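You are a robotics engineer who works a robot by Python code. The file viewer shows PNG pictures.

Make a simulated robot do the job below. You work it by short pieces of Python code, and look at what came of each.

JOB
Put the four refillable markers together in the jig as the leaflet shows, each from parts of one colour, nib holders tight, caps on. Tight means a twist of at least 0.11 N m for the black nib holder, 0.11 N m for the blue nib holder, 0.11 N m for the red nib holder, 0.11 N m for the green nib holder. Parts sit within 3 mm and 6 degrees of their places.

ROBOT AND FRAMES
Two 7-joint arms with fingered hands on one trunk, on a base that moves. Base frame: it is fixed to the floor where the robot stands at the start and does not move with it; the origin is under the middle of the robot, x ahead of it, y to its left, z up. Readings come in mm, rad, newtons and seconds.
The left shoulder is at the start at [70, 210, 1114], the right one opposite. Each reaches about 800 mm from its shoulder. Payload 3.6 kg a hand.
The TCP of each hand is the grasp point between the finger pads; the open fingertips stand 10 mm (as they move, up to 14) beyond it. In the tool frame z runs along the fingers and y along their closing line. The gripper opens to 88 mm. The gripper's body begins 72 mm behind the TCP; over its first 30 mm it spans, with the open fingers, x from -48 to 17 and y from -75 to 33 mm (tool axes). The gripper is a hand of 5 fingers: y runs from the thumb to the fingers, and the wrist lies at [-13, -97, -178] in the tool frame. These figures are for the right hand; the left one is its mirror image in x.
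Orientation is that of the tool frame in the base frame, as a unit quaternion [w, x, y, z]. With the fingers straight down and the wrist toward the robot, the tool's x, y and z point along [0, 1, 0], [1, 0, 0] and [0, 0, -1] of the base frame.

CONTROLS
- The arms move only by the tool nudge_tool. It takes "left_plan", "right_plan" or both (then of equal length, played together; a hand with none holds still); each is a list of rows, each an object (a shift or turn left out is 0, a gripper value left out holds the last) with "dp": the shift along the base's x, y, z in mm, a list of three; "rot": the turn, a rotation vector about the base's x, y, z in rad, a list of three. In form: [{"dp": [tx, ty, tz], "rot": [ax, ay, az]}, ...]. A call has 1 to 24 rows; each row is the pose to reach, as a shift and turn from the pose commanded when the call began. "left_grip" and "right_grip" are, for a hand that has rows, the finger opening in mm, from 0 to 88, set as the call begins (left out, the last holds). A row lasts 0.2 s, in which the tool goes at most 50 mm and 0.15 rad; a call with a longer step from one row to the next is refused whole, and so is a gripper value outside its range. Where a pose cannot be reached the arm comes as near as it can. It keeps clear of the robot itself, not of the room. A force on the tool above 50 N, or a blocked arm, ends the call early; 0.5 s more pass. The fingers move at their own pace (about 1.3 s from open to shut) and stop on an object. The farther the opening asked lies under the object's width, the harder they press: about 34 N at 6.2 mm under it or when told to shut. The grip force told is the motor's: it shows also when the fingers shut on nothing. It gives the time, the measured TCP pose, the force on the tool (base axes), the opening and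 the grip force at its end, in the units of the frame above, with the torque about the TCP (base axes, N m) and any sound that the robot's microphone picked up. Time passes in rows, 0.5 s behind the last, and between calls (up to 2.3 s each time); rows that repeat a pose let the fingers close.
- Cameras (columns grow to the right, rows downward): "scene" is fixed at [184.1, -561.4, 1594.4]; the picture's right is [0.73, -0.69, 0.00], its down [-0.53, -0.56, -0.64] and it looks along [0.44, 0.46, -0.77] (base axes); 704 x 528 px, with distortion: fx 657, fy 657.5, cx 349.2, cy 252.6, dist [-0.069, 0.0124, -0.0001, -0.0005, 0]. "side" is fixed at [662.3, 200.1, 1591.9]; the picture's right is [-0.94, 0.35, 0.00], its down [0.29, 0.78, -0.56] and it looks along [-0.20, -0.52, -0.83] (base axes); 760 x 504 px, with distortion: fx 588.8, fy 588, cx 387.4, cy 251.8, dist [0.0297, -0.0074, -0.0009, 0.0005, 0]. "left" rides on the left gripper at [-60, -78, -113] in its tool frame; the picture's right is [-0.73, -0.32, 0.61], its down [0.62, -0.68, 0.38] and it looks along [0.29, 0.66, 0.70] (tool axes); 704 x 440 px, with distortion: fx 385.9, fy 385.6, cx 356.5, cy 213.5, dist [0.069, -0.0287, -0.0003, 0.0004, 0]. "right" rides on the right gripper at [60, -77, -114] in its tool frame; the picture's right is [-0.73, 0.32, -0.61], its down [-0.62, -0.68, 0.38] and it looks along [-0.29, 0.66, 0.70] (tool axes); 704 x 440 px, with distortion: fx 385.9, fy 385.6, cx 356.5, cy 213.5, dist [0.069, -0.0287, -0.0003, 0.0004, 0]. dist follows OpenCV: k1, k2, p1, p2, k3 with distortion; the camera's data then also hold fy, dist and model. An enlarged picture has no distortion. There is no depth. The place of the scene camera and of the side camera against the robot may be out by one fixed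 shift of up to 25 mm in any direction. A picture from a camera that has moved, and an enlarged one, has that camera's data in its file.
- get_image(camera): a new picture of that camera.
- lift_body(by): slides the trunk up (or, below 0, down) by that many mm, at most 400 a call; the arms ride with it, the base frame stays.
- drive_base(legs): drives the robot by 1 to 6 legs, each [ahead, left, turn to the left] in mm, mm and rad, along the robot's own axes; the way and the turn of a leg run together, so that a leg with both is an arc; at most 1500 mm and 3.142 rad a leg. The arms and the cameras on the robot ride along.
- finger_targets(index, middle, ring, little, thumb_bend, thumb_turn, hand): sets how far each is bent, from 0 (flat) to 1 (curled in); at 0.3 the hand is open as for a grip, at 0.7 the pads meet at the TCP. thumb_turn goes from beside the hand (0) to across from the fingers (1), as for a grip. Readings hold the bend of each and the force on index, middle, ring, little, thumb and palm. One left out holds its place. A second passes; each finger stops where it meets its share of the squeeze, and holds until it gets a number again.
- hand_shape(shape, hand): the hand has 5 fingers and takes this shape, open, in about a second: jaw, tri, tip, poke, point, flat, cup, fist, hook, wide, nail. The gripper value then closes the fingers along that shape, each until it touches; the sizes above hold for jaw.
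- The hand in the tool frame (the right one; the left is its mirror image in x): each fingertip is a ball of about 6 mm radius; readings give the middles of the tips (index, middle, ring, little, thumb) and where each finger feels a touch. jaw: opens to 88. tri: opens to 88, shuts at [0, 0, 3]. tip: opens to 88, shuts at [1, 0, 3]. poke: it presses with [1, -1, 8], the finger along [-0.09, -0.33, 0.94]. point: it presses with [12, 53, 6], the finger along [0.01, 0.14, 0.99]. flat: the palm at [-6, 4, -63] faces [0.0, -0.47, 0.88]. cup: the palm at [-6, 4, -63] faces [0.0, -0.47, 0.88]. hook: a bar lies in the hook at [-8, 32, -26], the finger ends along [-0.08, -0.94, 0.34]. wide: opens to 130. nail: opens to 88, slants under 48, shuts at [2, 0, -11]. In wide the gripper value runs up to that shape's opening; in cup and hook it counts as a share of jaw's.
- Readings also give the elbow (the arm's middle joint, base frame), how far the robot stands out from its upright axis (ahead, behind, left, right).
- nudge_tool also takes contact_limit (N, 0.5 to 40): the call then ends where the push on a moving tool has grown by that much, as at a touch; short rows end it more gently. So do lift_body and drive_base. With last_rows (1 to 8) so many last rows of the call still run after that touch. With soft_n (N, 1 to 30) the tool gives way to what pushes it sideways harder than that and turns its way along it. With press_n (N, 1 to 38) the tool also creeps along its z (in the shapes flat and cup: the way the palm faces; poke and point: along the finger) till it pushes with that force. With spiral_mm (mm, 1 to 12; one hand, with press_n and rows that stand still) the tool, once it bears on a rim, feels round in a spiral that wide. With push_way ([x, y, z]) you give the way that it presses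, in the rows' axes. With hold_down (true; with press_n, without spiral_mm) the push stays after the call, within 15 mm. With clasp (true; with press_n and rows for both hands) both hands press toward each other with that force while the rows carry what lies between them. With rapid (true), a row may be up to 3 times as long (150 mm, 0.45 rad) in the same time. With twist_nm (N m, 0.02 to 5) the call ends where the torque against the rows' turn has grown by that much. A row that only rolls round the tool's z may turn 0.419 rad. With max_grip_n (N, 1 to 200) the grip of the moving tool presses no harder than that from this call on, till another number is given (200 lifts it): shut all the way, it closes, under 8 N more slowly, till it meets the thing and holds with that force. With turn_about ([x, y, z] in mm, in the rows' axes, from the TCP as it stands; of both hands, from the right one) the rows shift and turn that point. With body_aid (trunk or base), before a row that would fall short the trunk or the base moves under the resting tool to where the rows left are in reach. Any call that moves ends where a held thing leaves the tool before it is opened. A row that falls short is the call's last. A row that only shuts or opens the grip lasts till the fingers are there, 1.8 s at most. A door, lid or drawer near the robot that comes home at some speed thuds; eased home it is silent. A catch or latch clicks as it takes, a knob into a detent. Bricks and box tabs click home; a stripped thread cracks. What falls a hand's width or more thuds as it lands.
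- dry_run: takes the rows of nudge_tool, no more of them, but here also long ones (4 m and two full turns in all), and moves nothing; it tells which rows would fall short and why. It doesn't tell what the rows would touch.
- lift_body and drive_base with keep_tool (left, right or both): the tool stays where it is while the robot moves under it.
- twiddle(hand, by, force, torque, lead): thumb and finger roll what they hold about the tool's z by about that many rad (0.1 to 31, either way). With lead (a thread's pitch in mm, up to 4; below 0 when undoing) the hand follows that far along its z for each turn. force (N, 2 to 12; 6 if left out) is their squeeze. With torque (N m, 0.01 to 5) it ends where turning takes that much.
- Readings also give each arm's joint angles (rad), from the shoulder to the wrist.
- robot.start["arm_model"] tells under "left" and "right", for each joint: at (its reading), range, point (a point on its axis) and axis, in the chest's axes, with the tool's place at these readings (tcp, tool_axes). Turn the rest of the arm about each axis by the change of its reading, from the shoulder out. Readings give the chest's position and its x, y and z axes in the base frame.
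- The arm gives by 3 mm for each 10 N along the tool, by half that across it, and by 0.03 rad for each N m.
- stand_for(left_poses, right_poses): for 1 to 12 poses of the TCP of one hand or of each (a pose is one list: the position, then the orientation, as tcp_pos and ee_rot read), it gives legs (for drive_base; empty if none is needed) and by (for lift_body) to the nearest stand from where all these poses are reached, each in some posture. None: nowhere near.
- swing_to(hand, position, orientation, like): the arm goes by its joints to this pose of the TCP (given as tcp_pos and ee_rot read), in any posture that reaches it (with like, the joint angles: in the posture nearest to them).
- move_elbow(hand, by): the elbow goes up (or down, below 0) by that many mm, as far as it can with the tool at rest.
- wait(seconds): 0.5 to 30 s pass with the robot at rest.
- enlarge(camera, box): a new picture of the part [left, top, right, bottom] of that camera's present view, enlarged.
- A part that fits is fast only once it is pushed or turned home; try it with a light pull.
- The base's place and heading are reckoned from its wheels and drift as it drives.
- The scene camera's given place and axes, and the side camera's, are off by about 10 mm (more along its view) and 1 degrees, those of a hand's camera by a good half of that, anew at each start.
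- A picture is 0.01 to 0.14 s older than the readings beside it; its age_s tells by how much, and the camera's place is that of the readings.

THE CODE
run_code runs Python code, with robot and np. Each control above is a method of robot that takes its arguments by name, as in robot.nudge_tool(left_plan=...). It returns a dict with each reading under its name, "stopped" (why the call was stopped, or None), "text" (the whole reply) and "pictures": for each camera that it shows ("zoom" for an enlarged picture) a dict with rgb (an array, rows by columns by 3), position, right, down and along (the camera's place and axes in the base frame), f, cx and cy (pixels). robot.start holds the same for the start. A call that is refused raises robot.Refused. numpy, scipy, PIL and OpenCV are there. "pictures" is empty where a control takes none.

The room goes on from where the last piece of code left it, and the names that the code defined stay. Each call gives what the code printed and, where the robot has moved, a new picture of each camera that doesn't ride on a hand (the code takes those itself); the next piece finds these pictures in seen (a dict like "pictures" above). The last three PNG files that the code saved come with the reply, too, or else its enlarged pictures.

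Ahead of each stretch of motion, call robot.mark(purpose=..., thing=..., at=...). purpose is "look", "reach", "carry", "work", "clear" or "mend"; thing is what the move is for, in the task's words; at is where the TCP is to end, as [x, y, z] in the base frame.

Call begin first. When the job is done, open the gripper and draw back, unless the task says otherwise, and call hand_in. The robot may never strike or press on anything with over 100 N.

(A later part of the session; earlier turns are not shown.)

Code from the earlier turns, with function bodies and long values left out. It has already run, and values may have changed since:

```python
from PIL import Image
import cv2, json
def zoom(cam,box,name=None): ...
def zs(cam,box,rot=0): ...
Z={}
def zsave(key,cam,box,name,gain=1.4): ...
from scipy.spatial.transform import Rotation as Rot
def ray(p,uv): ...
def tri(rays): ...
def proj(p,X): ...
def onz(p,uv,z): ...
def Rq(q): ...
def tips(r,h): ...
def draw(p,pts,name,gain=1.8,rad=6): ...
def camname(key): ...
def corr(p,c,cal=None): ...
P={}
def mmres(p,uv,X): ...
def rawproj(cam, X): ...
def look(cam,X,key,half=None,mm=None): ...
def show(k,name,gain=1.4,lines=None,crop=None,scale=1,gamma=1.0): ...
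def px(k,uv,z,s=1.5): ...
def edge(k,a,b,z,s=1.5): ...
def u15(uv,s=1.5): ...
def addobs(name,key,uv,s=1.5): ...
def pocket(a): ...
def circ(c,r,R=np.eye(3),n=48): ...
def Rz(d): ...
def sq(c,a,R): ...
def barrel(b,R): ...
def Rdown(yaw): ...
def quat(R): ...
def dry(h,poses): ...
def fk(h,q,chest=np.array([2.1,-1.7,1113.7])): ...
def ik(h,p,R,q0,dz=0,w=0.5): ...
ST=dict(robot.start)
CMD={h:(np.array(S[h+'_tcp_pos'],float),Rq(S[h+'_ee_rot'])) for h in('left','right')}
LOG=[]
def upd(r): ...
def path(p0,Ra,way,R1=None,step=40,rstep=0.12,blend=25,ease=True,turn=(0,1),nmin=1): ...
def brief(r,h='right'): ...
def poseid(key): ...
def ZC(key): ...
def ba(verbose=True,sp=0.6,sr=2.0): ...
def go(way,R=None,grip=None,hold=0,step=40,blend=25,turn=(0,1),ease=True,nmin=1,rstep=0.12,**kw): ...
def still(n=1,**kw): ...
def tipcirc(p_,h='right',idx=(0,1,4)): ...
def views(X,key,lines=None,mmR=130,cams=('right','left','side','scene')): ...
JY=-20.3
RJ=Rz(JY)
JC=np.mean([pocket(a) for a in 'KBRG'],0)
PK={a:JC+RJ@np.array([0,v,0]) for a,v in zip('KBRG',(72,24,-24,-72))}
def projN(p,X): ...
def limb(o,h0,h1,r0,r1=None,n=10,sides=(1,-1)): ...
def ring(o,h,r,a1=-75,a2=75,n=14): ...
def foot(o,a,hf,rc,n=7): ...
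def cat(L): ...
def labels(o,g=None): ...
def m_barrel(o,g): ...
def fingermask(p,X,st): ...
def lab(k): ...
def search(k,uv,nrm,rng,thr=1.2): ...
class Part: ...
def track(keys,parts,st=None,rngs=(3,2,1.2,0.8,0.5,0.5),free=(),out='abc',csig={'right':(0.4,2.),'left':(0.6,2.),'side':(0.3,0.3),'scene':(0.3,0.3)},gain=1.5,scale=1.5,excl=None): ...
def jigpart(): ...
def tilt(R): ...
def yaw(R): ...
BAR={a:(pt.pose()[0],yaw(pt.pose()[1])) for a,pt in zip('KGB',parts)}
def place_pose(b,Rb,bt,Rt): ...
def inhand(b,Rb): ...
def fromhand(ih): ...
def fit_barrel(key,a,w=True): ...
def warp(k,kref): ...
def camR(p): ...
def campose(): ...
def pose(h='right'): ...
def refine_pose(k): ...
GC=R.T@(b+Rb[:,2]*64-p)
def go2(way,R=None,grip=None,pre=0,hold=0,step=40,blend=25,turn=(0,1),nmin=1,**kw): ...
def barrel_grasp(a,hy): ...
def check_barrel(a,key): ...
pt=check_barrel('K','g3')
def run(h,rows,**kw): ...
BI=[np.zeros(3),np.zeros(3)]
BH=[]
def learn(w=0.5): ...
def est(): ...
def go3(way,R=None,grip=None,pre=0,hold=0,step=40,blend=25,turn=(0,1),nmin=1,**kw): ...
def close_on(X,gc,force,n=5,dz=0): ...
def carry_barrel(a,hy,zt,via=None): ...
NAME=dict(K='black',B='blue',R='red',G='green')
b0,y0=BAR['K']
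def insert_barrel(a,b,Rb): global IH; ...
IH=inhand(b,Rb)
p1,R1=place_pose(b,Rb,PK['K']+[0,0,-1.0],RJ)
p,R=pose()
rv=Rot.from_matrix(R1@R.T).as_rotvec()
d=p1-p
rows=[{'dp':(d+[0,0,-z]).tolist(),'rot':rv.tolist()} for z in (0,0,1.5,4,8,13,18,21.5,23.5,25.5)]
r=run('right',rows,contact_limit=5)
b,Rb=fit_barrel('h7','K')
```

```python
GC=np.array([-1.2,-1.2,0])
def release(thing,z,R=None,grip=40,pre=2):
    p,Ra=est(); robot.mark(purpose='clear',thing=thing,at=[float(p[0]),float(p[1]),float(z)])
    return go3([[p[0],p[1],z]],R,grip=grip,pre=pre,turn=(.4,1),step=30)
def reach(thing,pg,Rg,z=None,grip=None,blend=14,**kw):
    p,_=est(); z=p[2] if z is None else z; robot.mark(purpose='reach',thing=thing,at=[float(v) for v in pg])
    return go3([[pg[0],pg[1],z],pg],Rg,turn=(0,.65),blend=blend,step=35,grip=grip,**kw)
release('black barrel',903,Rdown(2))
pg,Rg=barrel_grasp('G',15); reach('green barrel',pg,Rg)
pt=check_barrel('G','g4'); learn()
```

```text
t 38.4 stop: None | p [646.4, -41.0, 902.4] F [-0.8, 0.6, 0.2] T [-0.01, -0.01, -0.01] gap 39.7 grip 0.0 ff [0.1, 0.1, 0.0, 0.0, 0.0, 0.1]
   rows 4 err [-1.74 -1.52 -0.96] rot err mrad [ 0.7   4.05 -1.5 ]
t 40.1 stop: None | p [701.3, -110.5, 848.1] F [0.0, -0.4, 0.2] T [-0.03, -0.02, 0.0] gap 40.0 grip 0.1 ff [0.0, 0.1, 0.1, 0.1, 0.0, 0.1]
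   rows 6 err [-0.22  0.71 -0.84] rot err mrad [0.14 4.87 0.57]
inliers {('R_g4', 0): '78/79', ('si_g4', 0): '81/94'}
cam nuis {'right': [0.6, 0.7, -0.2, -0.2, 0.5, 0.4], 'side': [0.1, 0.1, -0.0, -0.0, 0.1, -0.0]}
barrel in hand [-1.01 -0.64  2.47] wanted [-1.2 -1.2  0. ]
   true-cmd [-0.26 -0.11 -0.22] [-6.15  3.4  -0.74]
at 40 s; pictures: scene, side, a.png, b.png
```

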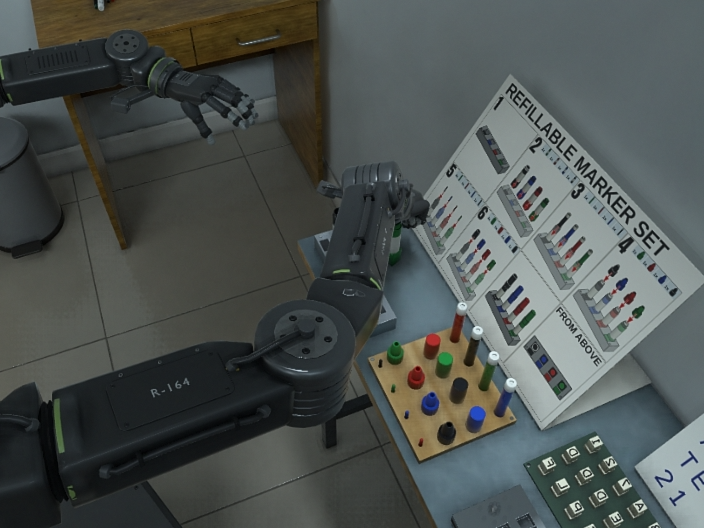

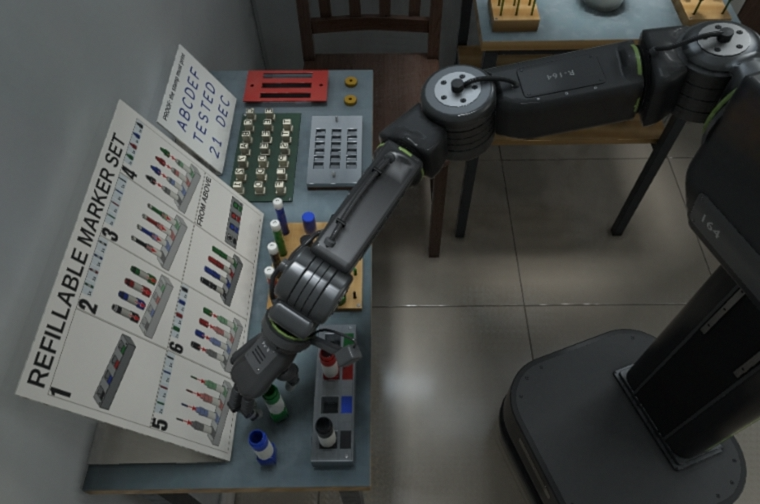

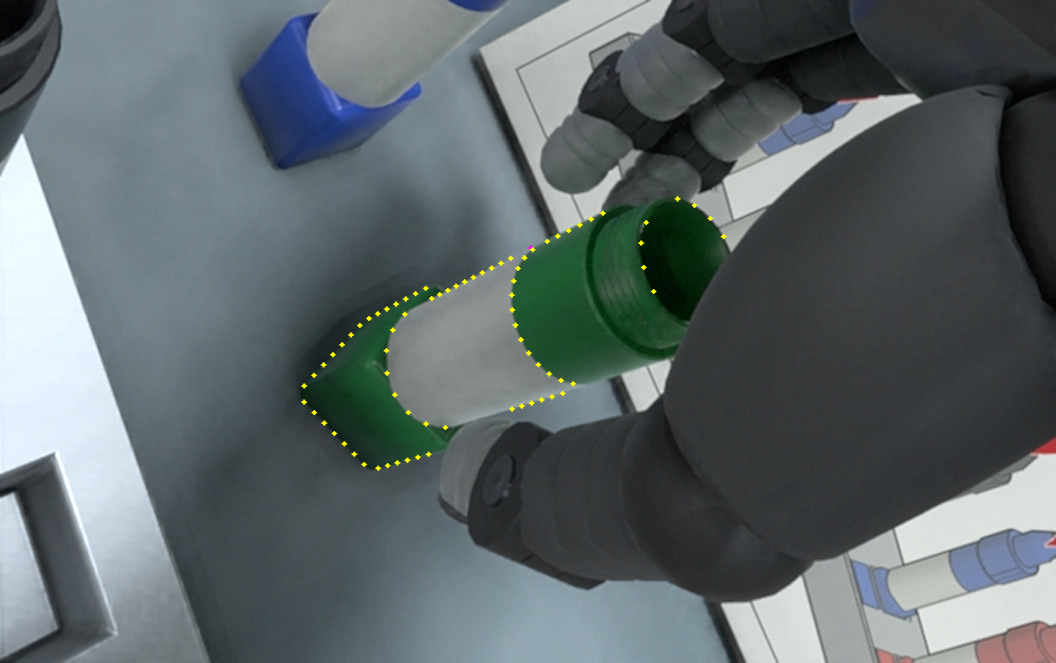

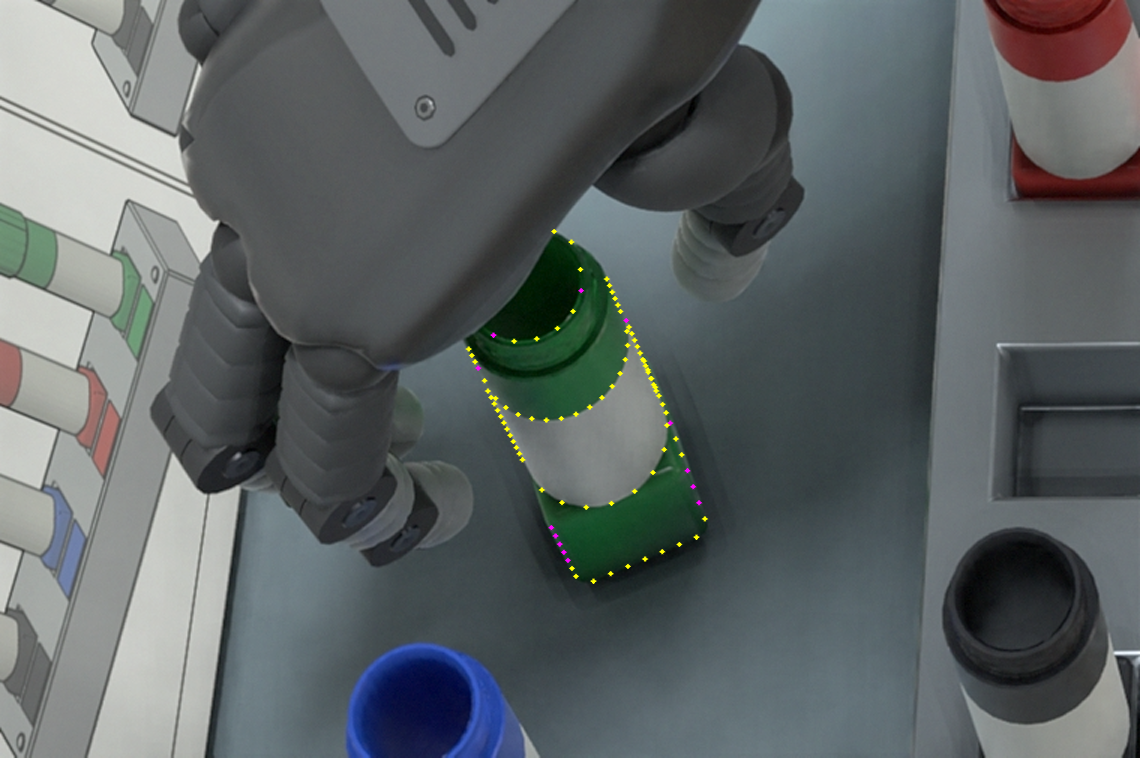

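```python
r=close_on(pt.at(64),GC,10,n=6); print(r['right_fingertips'])
b0,y0=BAR['G']; IH=inhand(b0,Rz(y0))
r=carry_barrel('G',15,902,via=(660,-180)); print(r['right_fingertips'])
IH=(IH[0]+[-1.5,-1,0],Rot.from_rotvec([0.01,-0.03,0]).as_matrix()@IH[1])
b,Rb=fit_barrel('h8','G'); refine_pose('R_h8'); learn()
```

```text
centring [0.48 0.33 0.  ]
t 42.4 stop: None | p [700.7, -110.0, 848.2] F [-0.3, -0.2, 0.1] T [0.03, -0.03, 0.0] gap 14.6 grip 9.1 ff [4.0, 4.0, 0.0, 0.0, 8.3, 0.0]
[[8.1, 9.5, 2.9], [-7.2, 12.9, 2.9], [-20.8, -6.1, -52.0], [-30.4, -7.7, -57.5], [-0.1, -16.1, 2.7]]
t 44.4 stop: None | p [598.8, -179.3, 887.0] F [0.4, -0.1, 0.0] T [-0.01, 0.0, 0.0] gap 14.7 grip 10.0 ff [5.0, 4.5, 0.1, 0.0, 8.9, 0.0]
   rows 7 err [ 0.39 -3.51 -0.37] rot err mrad [-3.04 -2.01  1.04]
[[8.4, 8.7, 3.7], [-6.9, 11.9, 2.5], [-21.3, -3.4, -54.6], [-31.5, -3.5, -60.2], [-0.1, -16.1, 2.7]]
inliers {('R_h8', 0): '68/70', ('R_h8', 1): '27/27', ('L_h8', 0): '61/65', ('L_h8', 1): '22/22', ('si_h8', 0): '69/73', ('si_h8', 1): '22/22', ('L_h8w', 0): '56/61', ('L_h8w', 1): '51/60'}
cam nuis {'left': [0.1, -0.3, 0.4, 0.1, -0.1, 0.1], 'right': [-0.4, -0.0, -0.2, -0.6, -2.4, 0.3], 'side': [0.0, -0.1, 0.0, 0.1, 0.0, 0.0]}
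foot - pocket [-1.96 -5.67  9.02] lean [1.37 2.22] yaw -22.1 | in hand [-3.51 -3.37 65.61] [  2.24   1.16 -57.24]
   true-cmd [-0.01 -2.85 -0.65] [-6.14  3.78  0.67]
at 44 s; pictures: scene, side, a.png, b.png, c.png
```

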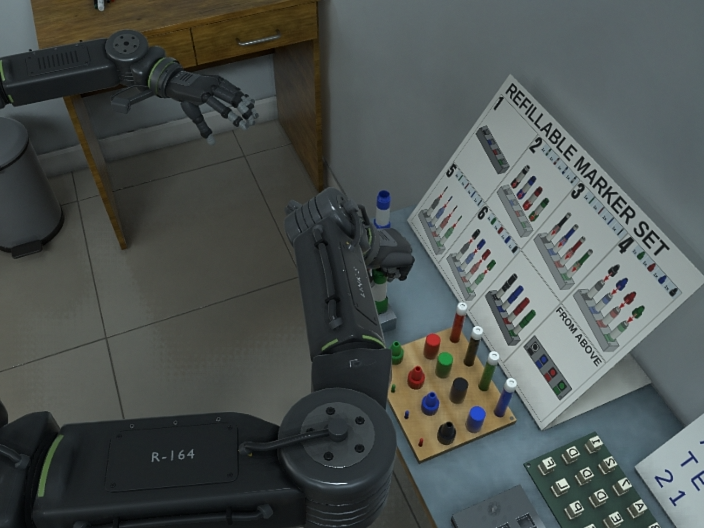

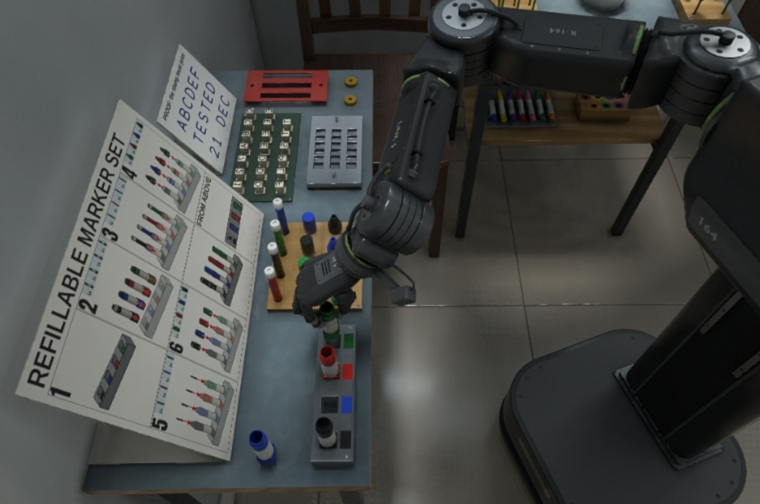

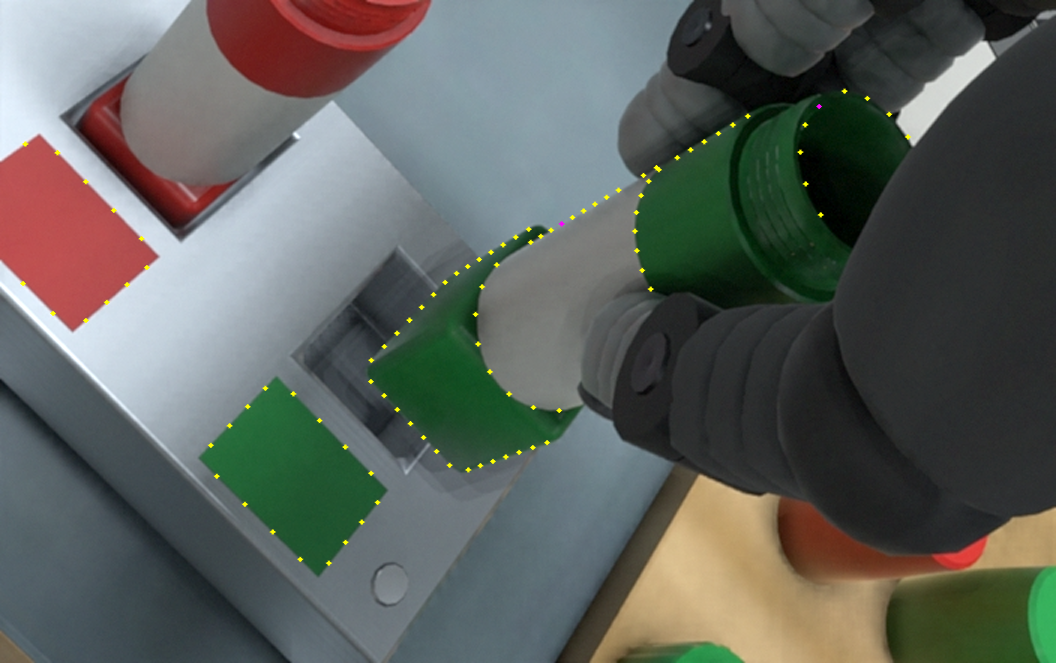

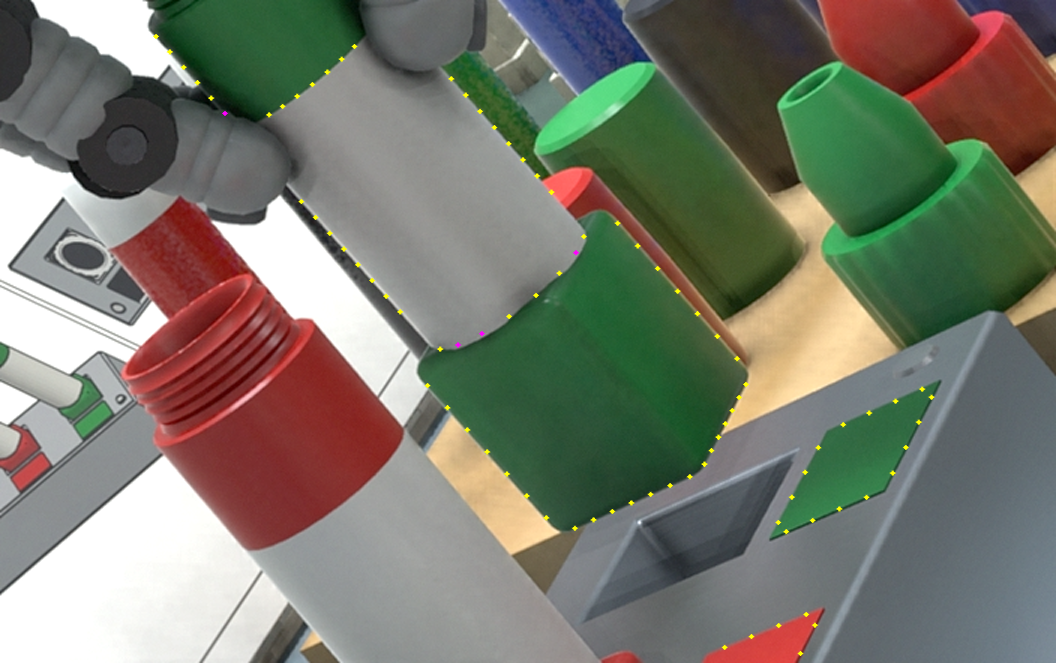

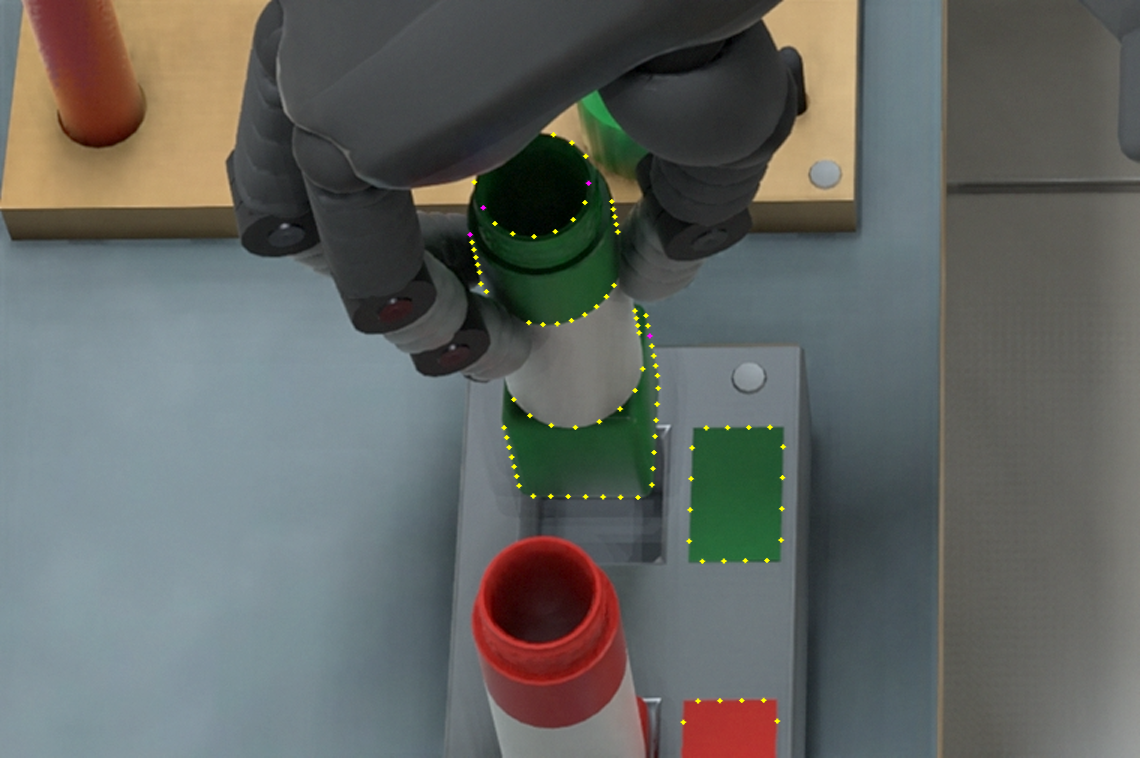

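```python
print(ST['chest position'],ST['chest axes'],ST['robot x, y, heading'])
IH=inhand(b,Rb); p1,R1=place_pose(b,Rb,PK['G']+[0,0,3.5],RJ); p,R=pose(); rv=Rot.from_matrix(R1@R.T).as_rotvec(); d=p1-p
r=run('right',[{'dp':(d*t).tolist(),'rot':(rv*t).tolist()} for t in(.4,.85,1)])
b,Rb=fit_barrel('h9','G'); refine_pose('R_h9'); learn()
print(ST['chest position'],ST['chest axes'],ST['robot x, y, heading'])
import os
for n in 'abc': os.remove(n+'.png')
```

```text
[2.8, 1.2, 1109.8] [[1.0, -0.0001, -0.0033], [0.0001, 1.0, -0.0003], [0.0033, 0.0003, 1.0]] [-1.9, -0.1, -0.003]
t 45.4 stop: None | p [600.4, -175.6, 880.6] F [0.0, 0.1, -0.1] T [-0.01, -0.01, 0.0] gap 14.7 grip 9.8 ff [4.9, 4.6, 0.0, 0.0, 8.9, 0.0]
inliers {('R_h9', 0): '63/67', ('R_h9', 1): '31/31', ('L_h9', 0): '57/65', ('L_h9', 1): '25/25', ('si_h9', 0): '69/81', ('si_h9', 1): '26/26', ('L_h9w', 0): '57/64', ('L_h9w', 1): '48/60'}
cam nuis {'left': [-0.0, -0.5, 0.3, 0.5, -0.0, 0.0], 'right': [0.2, 0.2, -0.4, -1.8, -0.3, -0.4], 'side': [0.1, -0.0, 0.0, 0.0, 0.0, -0.0]}
foot - pocket [-0.26  0.5   4.29] lean [0.08 0.15] yaw -20.8 | in hand [-4.4  -3.71 64.38] [  2.48   1.17 -57.23]
   true-cmd [ 0.06 -2.39 -0.52] [-6.95  4.33 -2.08]
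[2.8, 1.1, 1109.8] [[1.0, 0.0, -0.0033], [0.0, 1.0, -0.0003], [0.0033, 0.0003, 1.0]] [-1.9, -0.1, -0.003]
at 45 s; pictures: scene, side, 167_zoom.png, 168_zoom.png, 170_zoom.png
```

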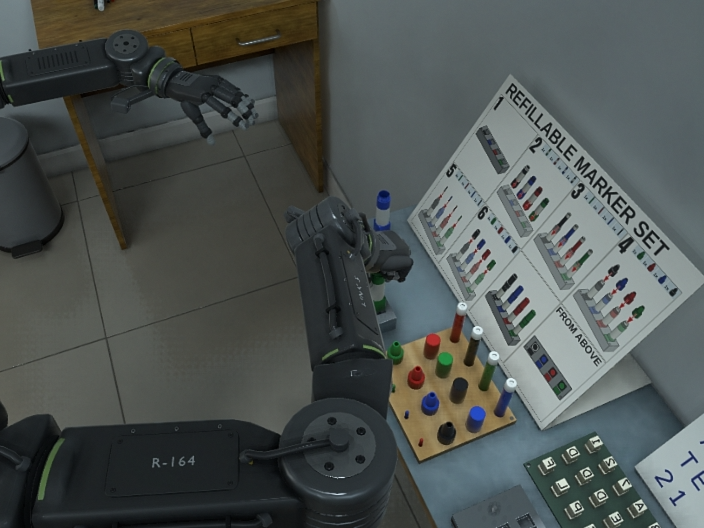

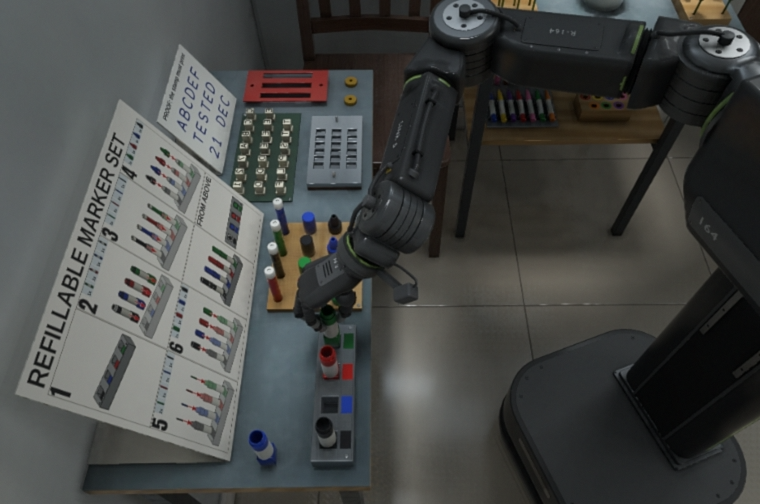

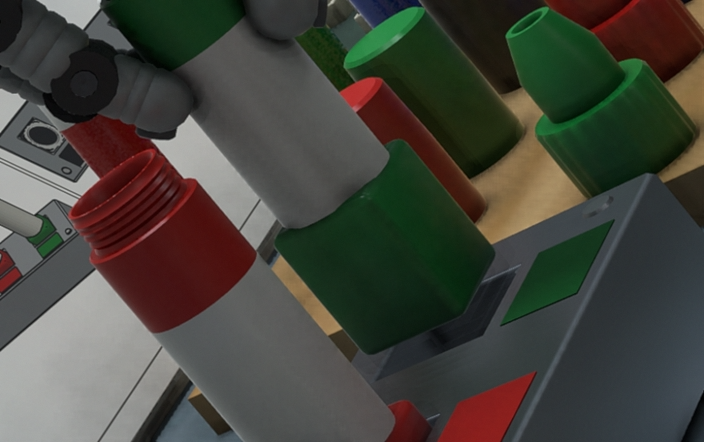

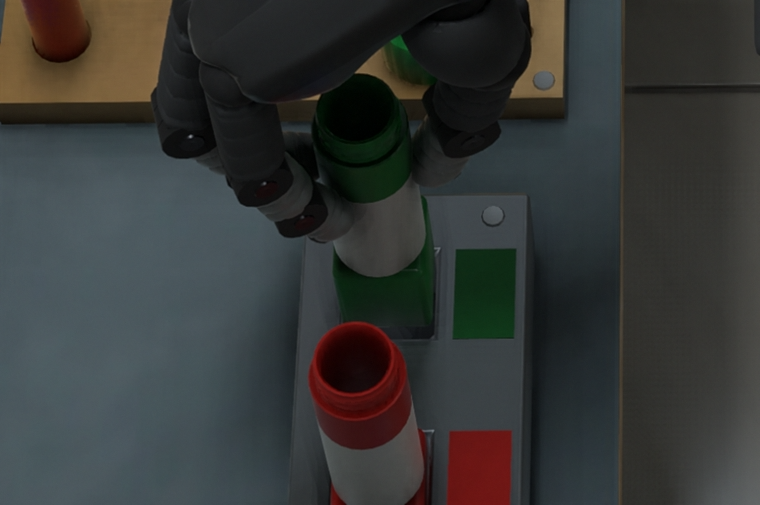

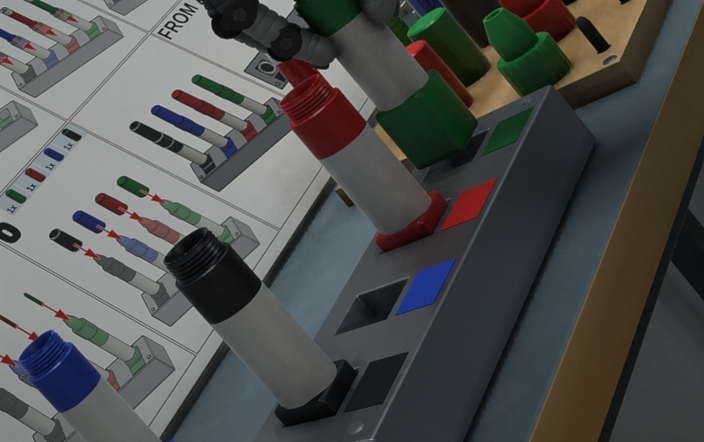

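```python
def montage(keys,X=None,size=(460,460),name='m.png',mm=90):
    out=[]
    for k in keys:
        im=track.ims[k]; s=im.shape[1]/Z[k]['rgb'].shape[1]; p=ZC(k); uv,z=projN(p,np.array([X],float)); c=uv[0]*s; f=size[0]/(mm*p['f']/z[0]*s)
        up=projN(p,np.array([X],float)+[0,0,5])[0][0]-uv[0]; ang=np.degrees(np.arctan2(up[0],-up[1]))
        M=cv2.getRotationMatrix2D((float(c[0]),float(c[1])),ang,f); M[:,2]+=np.array(size)/2-c; out.append(cv2.warpAffine(im,M,size,flags=cv2.INTER_AREA))
    Image.fromarray(np.hstack(out)).save(name)
def fit_barrel(key,a):
    b,Rb=fromhand(IH); X=b+[0,0,22]
    ks=[look('right',X,key,mm=150),look('left',X,key),look('side',X,key),look('left',JC+[0,0,20],key+'w',mm=260)]
    held=Part(m_barrel,b,Rb,sp=4,sr=80,piv=40); track(ks,[held,jigpart()],st=ST,out=''); refine_pose(ks[0]); montage(ks[:3],X+[0,0,5])
    b,Rb=held.pose(); p,R=pose(); print('foot - pocket',b-PK[a],'lean',Rb[:2,2]*57.3,'yaw',round(yaw(Rb),1),'| in hand',R.T@(b-p),R.T@Rb[:,2]*57.3); learn(); return b,Rb
def check_barrel(a,key):
    b0,y0=BAR[a]; X=b0+[0,0,55]; ks=[look('right',X,key,mm=170),look('side',X,key)]
    pt=Part(m_barrel,b0,Rz(y0),sp=0.3,sr=(1,1,10)); track(ks,[pt],st=ST,rngs=(2,1.2,.8,.5),csig={'right':(0.7,2.),'side':(.3,.3)},out=''); refine_pose(ks[0]); p,R=pose(); montage(ks,X,mm=110)
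    print('barrel in hand',R.T@(pt.at(64)-p),'wanted',GC); learn(); return pt
def lower_barrel(a,b,Rb):
    global IH
    IH=inhand(b,Rb); p1,R1=place_pose(b,Rb,PK[a]+[0,0,2.5],RJ); p,R=pose(); rv=Rot.from_matrix(R1@R.T).as_rotvec(); d=p1-p
    return run('right',[{'dp':(d+[0,0,-z]).tolist(),'rot':rv.tolist()} for z in (0,2,5.5,10.5,15.5,20.5,24.5,27,29)],contact_limit=5)
r=lower_barrel('G',b,Rb); b,Rb=fit_barrel('h10','G')
```

```text
t 47.5 stop: None | p [599.3, -176.1, 853.5] F [0.5, -0.4, 4.4] T [-0.02, 0.01, -0.01] gap 15.1 grip 10.5 ff [5.5, 5.1, 0.1, 0.1, 9.4, 0.0]
inliers {('R_h10', 0): '46/54', ('R_h10', 1): '32/32', ('L_h10', 0): '37/43', ('L_h10', 1): '29/33', ('si_h10', 0): '56/61', ('si_h10', 1): '32/32', ('L_h10w', 0): '54/68', ('L_h10w', 1): '51/60'}
cam nuis {'left': [0.2, -0.3, 0.6, 0.1, -0.2, 0.4], 'right': [0.4, -0.1, -0.4, 0.0, 0.3, -0.2], 'side': [0.1, -0.1, 0.0, 0.1, 0.1, -0.0]}
foot - pocket [  0.31   0.26 -23.62] lean [0.17 0.07] yaw -19.9 | in hand [-4.63 -3.58 64.37] [  2.76   1.69 -57.21]
   true-cmd [ 0.4  -1.88  2.17] [-3.91 -3.99 -1.45]
at 47 s; pictures: scene, side, m.png
```

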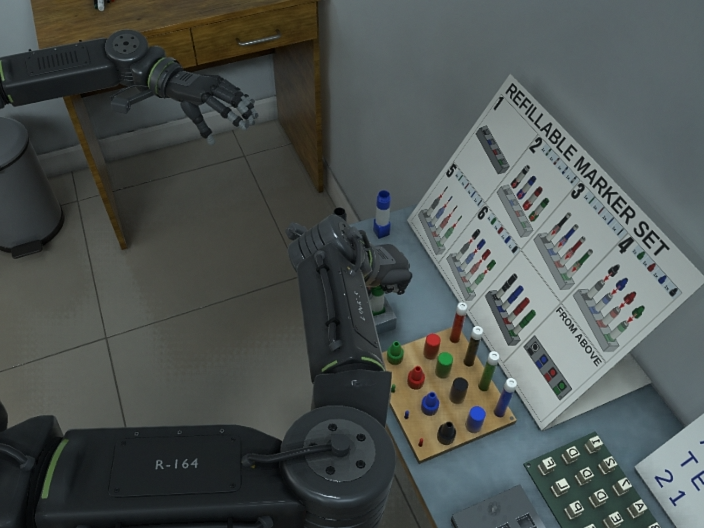

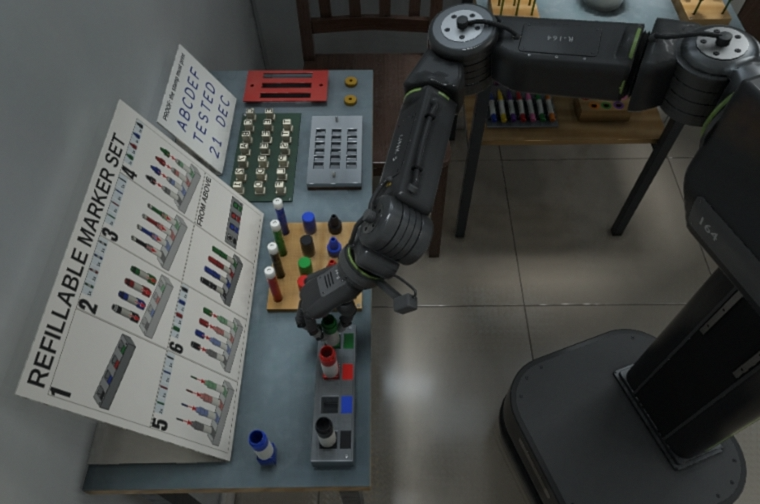

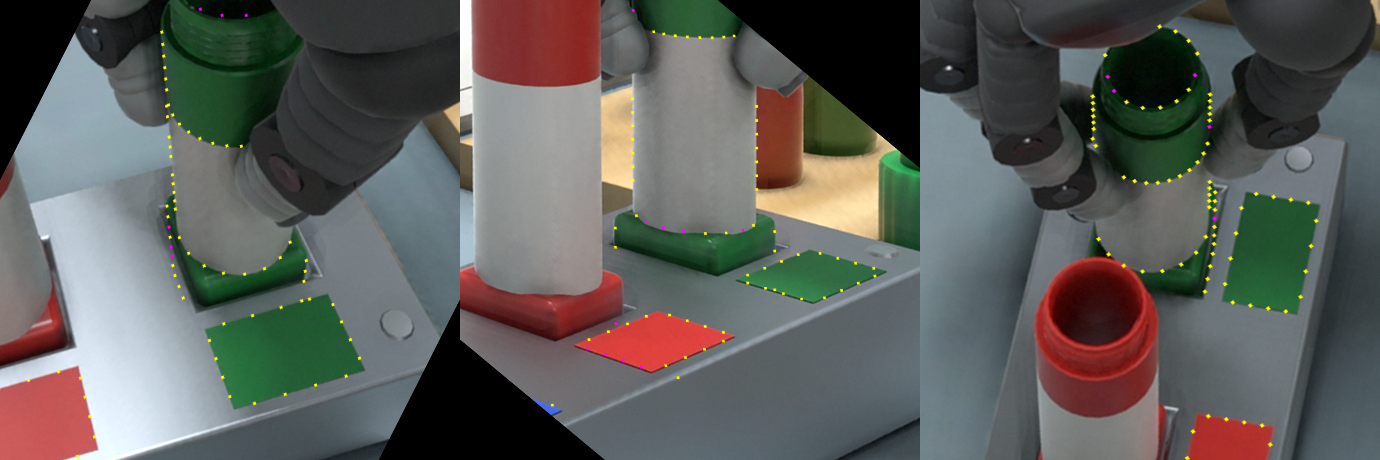

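```python
BI[0][:]=[-0.2,-1.0,-0.2]
release('green barrel',903,Rdown(-6))
BI[0][:]=[-0.2,0,-0.2]
pg,Rg=barrel_grasp('B',5); reach('blue barrel',pg,Rg)
pt=check_barrel('B','g5')
```

```text
t 50.8 stop: None | p [598.9, -175.7, 904.8] F [-0.1, 0.3, 0.7] T [0.0, -0.04, 0.0] gap 40.3 grip 0.1 ff [0.0, 0.1, 0.0, 0.1, 0.1, 0.1]
   rows 4 err [ 0.98  0.28 -0.18] rot err mrad [-0.7   3.17  2.11]
t 53.8 stop: None | p [731.0, -58.8, 849.2] F [0.5, -0.3, 0.7] T [0.03, 0.02, 0.02] gap 40.3 grip 0.1 ff [0.1, 0.0, 0.0, 0.0, 0.1, 0.0]
   rows 9 err [ 1.6  -1.04  0.04] rot err mrad [-0.06  4.33  1.62]
inliers {('R_g5', 0): '85/87', ('si_g5', 0): '85/94'}
cam nuis {'right': [-0.2, 0.5, -0.2, -0.4, 0.0, 0.4], 'side': [0.0, -0.0, 0.0, 0.0, -0.0, 0.0]}
barrel in hand [ 0.09 -2.03  2.77] wanted [-1.2 -1.2  0. ]
   true-cmd [ 0.88 -1.17 -0.39] [-5.03  3.26 -0.15]
at 54 s; pictures: scene, side, m.png
```

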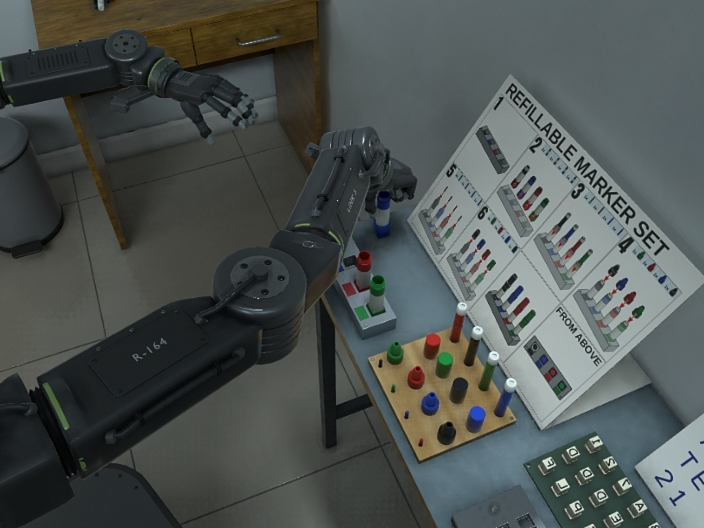

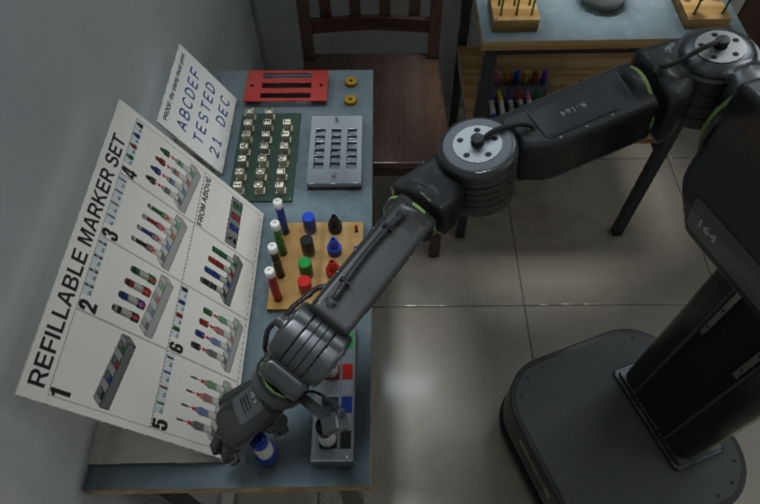

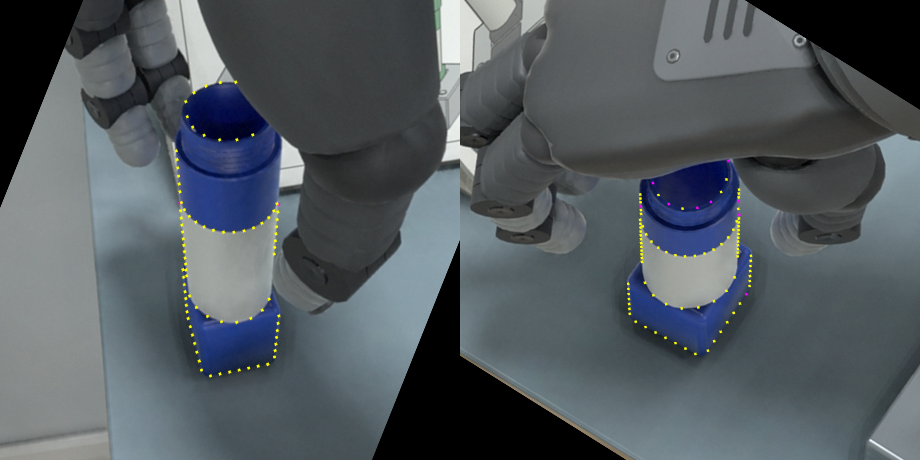

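```python
r=close_on(pt.at(64),GC,10,n=6); print(r['right_fingertips'])
b0,y0=BAR['B']; IH=inhand(b0,Rz(y0))
IH=(np.array([-4.1,-3.3,IH[0][2]-0.8]),Rot.from_rotvec([np.radians(1.2),-np.radians(2.3),0]).as_matrix()@IH[1]); print(IH[1][:,2]*57.3)
b,Rb=fromhand(IH); p1,R1=place_pose(b,Rb,PK['B']+[0,0,5],RJ); p,_=est()
robot.mark(purpose='carry',thing='blue barrel',at=[float(p1[0]),float(p1[1]),854.])
r=go3([[p[0],p[1],902],[685,-105,902],[p1[0],p1[1],902],p1],R1,blend=22,turn=(.2,.85),step=30)
b,Rb=fit_barrel('h11','B')
```

```text
centring [-0.95  1.21  0.  ]
t 55.5 stop: None | p [730.8, -56.0, 849.7] F [-0.9, -0.8, 0.0] T [0.03, -0.02, 0.02] gap 15.6 grip 5.7 ff [1.7, 1.8, 0.1, 0.0, 3.9, 0.0]
[[7.9, 10.8, 4.8], [-7.5, 12.6, 3.2], [-21.3, -6.3, -48.2], [-31.3, -6.9, -53.7], [-0.9, -15.6, 2.0]]
[  2.29   1.07 -57.24]
t 58.4 stop: None | p [631.9, -86.1, 882.4] F [0.2, -0.1, 0.1] T [0.03, 0.0, 0.01] gap 14.4 grip 6.9 ff [3.4, 3.3, 0.0, 0.0, 6.4, 0.1]
   rows 8 err [-0.36  0.15 -1.48] rot err mrad [ 1.57 -1.97  1.4 ]
inliers {('R_h11', 0): '54/65', ('R_h11', 1): '32/33', ('L_h11', 0): '60/64', ('L_h11', 1): '27/31', ('si_h11', 0): '71/74', ('si_h11', 1): '26/26', ('L_h11w', 0): '74/82', ('L_h11w', 1): '50/64'}
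cam nuis {'left': [-0.0, -0.6, 0.2, 0.9, 0.5, 0.2], 'right': [0.6, 0.4, -0.3, -1.6, 1.5, -0.9], 'side': [0.2, 0.0, 0.0, -0.0, 0.1, -0.0]}
foot - pocket [1.95 3.94 4.03] lean [-1.96 -3.7 ] yaw -18.7 | in hand [ 0.55 -0.6  65.46] [ -1.36  -0.95 -57.28]
   true-cmd [-0.32 -1.37 -1.28] [-5.64  0.25 -0.27]
at 58 s; pictures: scene, side, m.png
```

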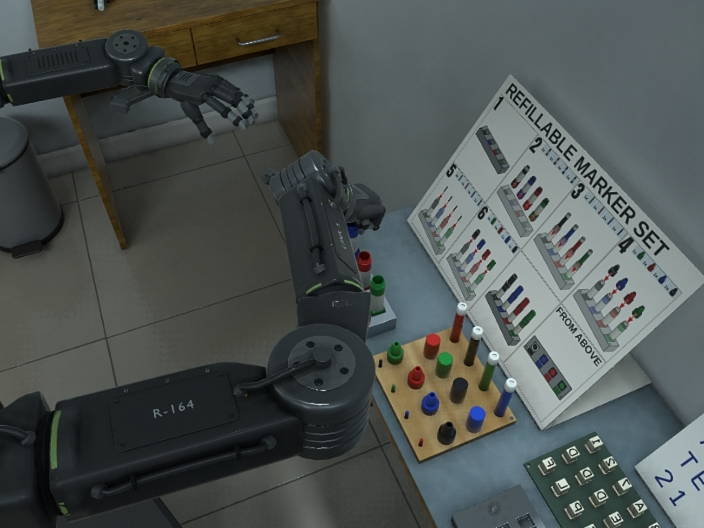

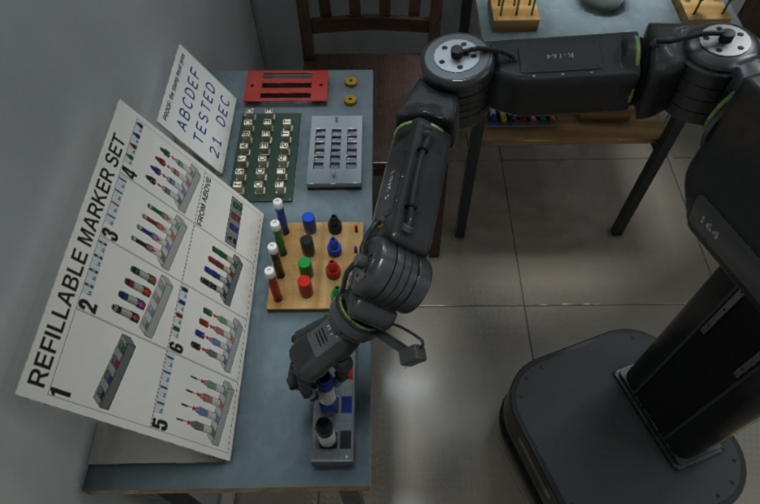

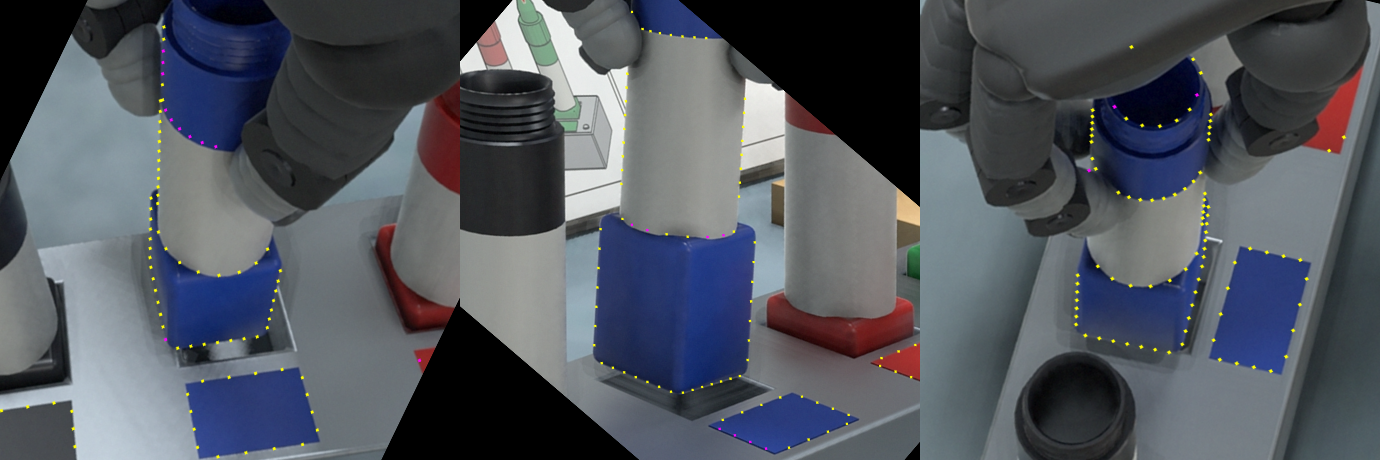

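```python
IH=inhand(b,Rb); p1,R1=place_pose(b,Rb,PK['B']+[0,0,2.5],RJ); p,R=pose(); rv=Rot.from_matrix(R1@R.T).as_rotvec(); d=p1-p
r=run('right',[{'dp':(d*t).tolist(),'rot':(rv*t).tolist()} for t in(.4,.85,1)])
b,Rb=fit_barrel('h12','B')
if np.linalg.norm((b-PK['B'])[:2])<2 and tilt(Rb)<2 and abs(yaw(Rb)-JY)<4:
    r=lower_barrel('B',b,Rb); b,Rb=fit_barrel('h13','B')
```

```text
t 59.3 stop: None | p [632.4, -85.2, 880.0] F [-0.6, 0.6, -0.5] T [-0.01, 0.01, 0.04] gap 14.4 grip 7.2 ff [3.4, 3.4, 0.0, 0.0, 6.4, 0.0]
inliers {('R_h12', 0): '58/69', ('R_h12', 1): '33/33', ('L_h12', 0): '61/65', ('L_h12', 1): '29/33', ('si_h12', 0): '61/68', ('si_h12', 1): '27/27', ('L_h12w', 0): '78/85', ('L_h12w', 1): '52/64'}
cam nuis {'left': [0.1, -0.6, 0.3, 0.9, 0.5, 0.8], 'right': [0.8, 0.8, 0.2, -2.3, 3.0, -0.6], 'side': [0.2, 0.1, 0.0, -0.0, 0.1, -0.1]}
foot - pocket [0.73 0.74 2.19] lean [0.15 0.09] yaw -19.9 | in hand [ 0.24 -0.06 66.97] [ -1.47  -1.   -57.27]
   true-cmd [ 0.12 -0.06 -0.1 ] [-9.03  3.87  0.74]
t 61.3 stop: None | p [631.8, -86.5, 855.0] F [-0.2, -0.5, 2.9] T [0.01, 0.0, -0.04] gap 14.4 grip 7.5 ff [3.8, 5.2, 0.0, 0.1, 7.3, 0.1]
inliers {('R_h13', 0): '50/55', ('R_h13', 1): '33/33', ('L_h13', 0): '37/42', ('L_h13', 1): '33/38', ('si_h13', 0): '52/62', ('si_h13', 1): '28/28', ('L_h13w', 0): '52/64', ('L_h13w', 1): '52/64'}
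cam nuis {'left': [0.2, -0.5, 0.6, 1.0, 0.3, 0.8], 'right': [-0.3, -0.1, -0.6, 0.0, -2.7, 0.1], 'side': [0.2, 0.0, 0.0, 0.0, 0.1, -0.1]}
foot - pocket [  0.1    0.11 -23.09] lean [ 0.23 -0.08] yaw -19.3 | in hand [ 0.48 -0.8  66.13] [ -1.09  -0.59 -57.29]
   true-cmd [ 0.75 -0.73  2.48] [-1.    0.83  0.16]
at 61 s; pictures: scene, side, m.png
```

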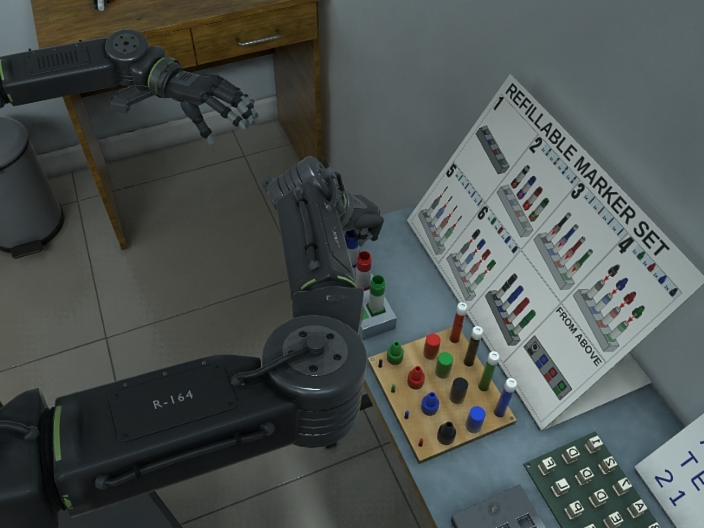

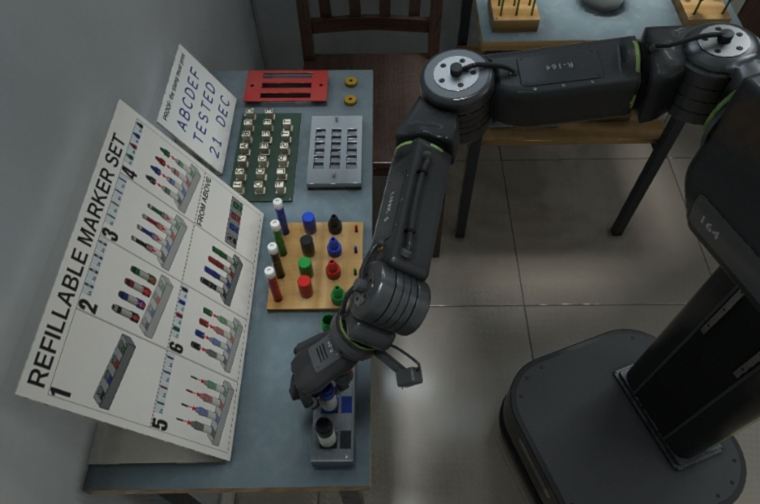

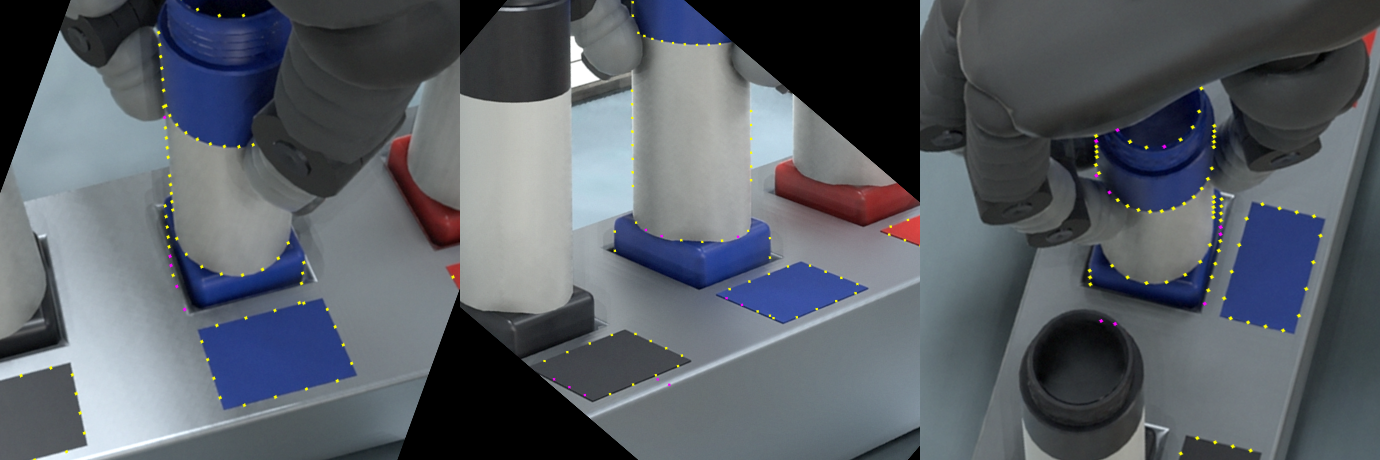

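```python
for k in ['carR','carK','carG','carB','holG','holR','holB','holK','capR','capG','capK','capB','nibK','nibG','nibB','nibR','tcorner','tscrew']: print(k,P[k])
k1=look('scene',[545,-320,810],'trA'); show(k1,'a.png',1.3,scale=1.5)
k2=look('scene',[625,-345,830],'trB'); show(k2,'b.png',1.3,scale=1.5)
k3=look('left',[540,-300,810],'trA'); show(k3,'c.png',1.5,scale=1.5)
```

```text
carR [ 653.32 -287.11  875.71]
carK [ 638.43 -327.28  875.7 ]
carG [ 623.35 -367.92  875.75]
carB [ 608.27 -407.97  875.64]
holG [ 564.86 -250.12  831.71]
holR [ 557.92 -297.7   831.73]
holB [ 542.79 -337.8   831.63]
holK [ 527.28 -381.65  831.65]
capR [ 608.19 -280.38  830.45]
capG [ 597.93 -312.79  830.5 ]
capK [ 582.79 -353.01  830.52]
capB [ 566.7  -396.39  830.42]
nibK [ 540.09 -245.21  809.79]
nibG [ 525.01 -285.45  810.04]
nibB [ 509.95 -325.83  809.77]
nibR [ 494.98 -366.23  809.45]
tcorner [ 536.9  -223.28  792.75]
tscrew [ 539.4  -229.73  793.84]
at 61 s; pictures: a.png, b.png, c.png
```

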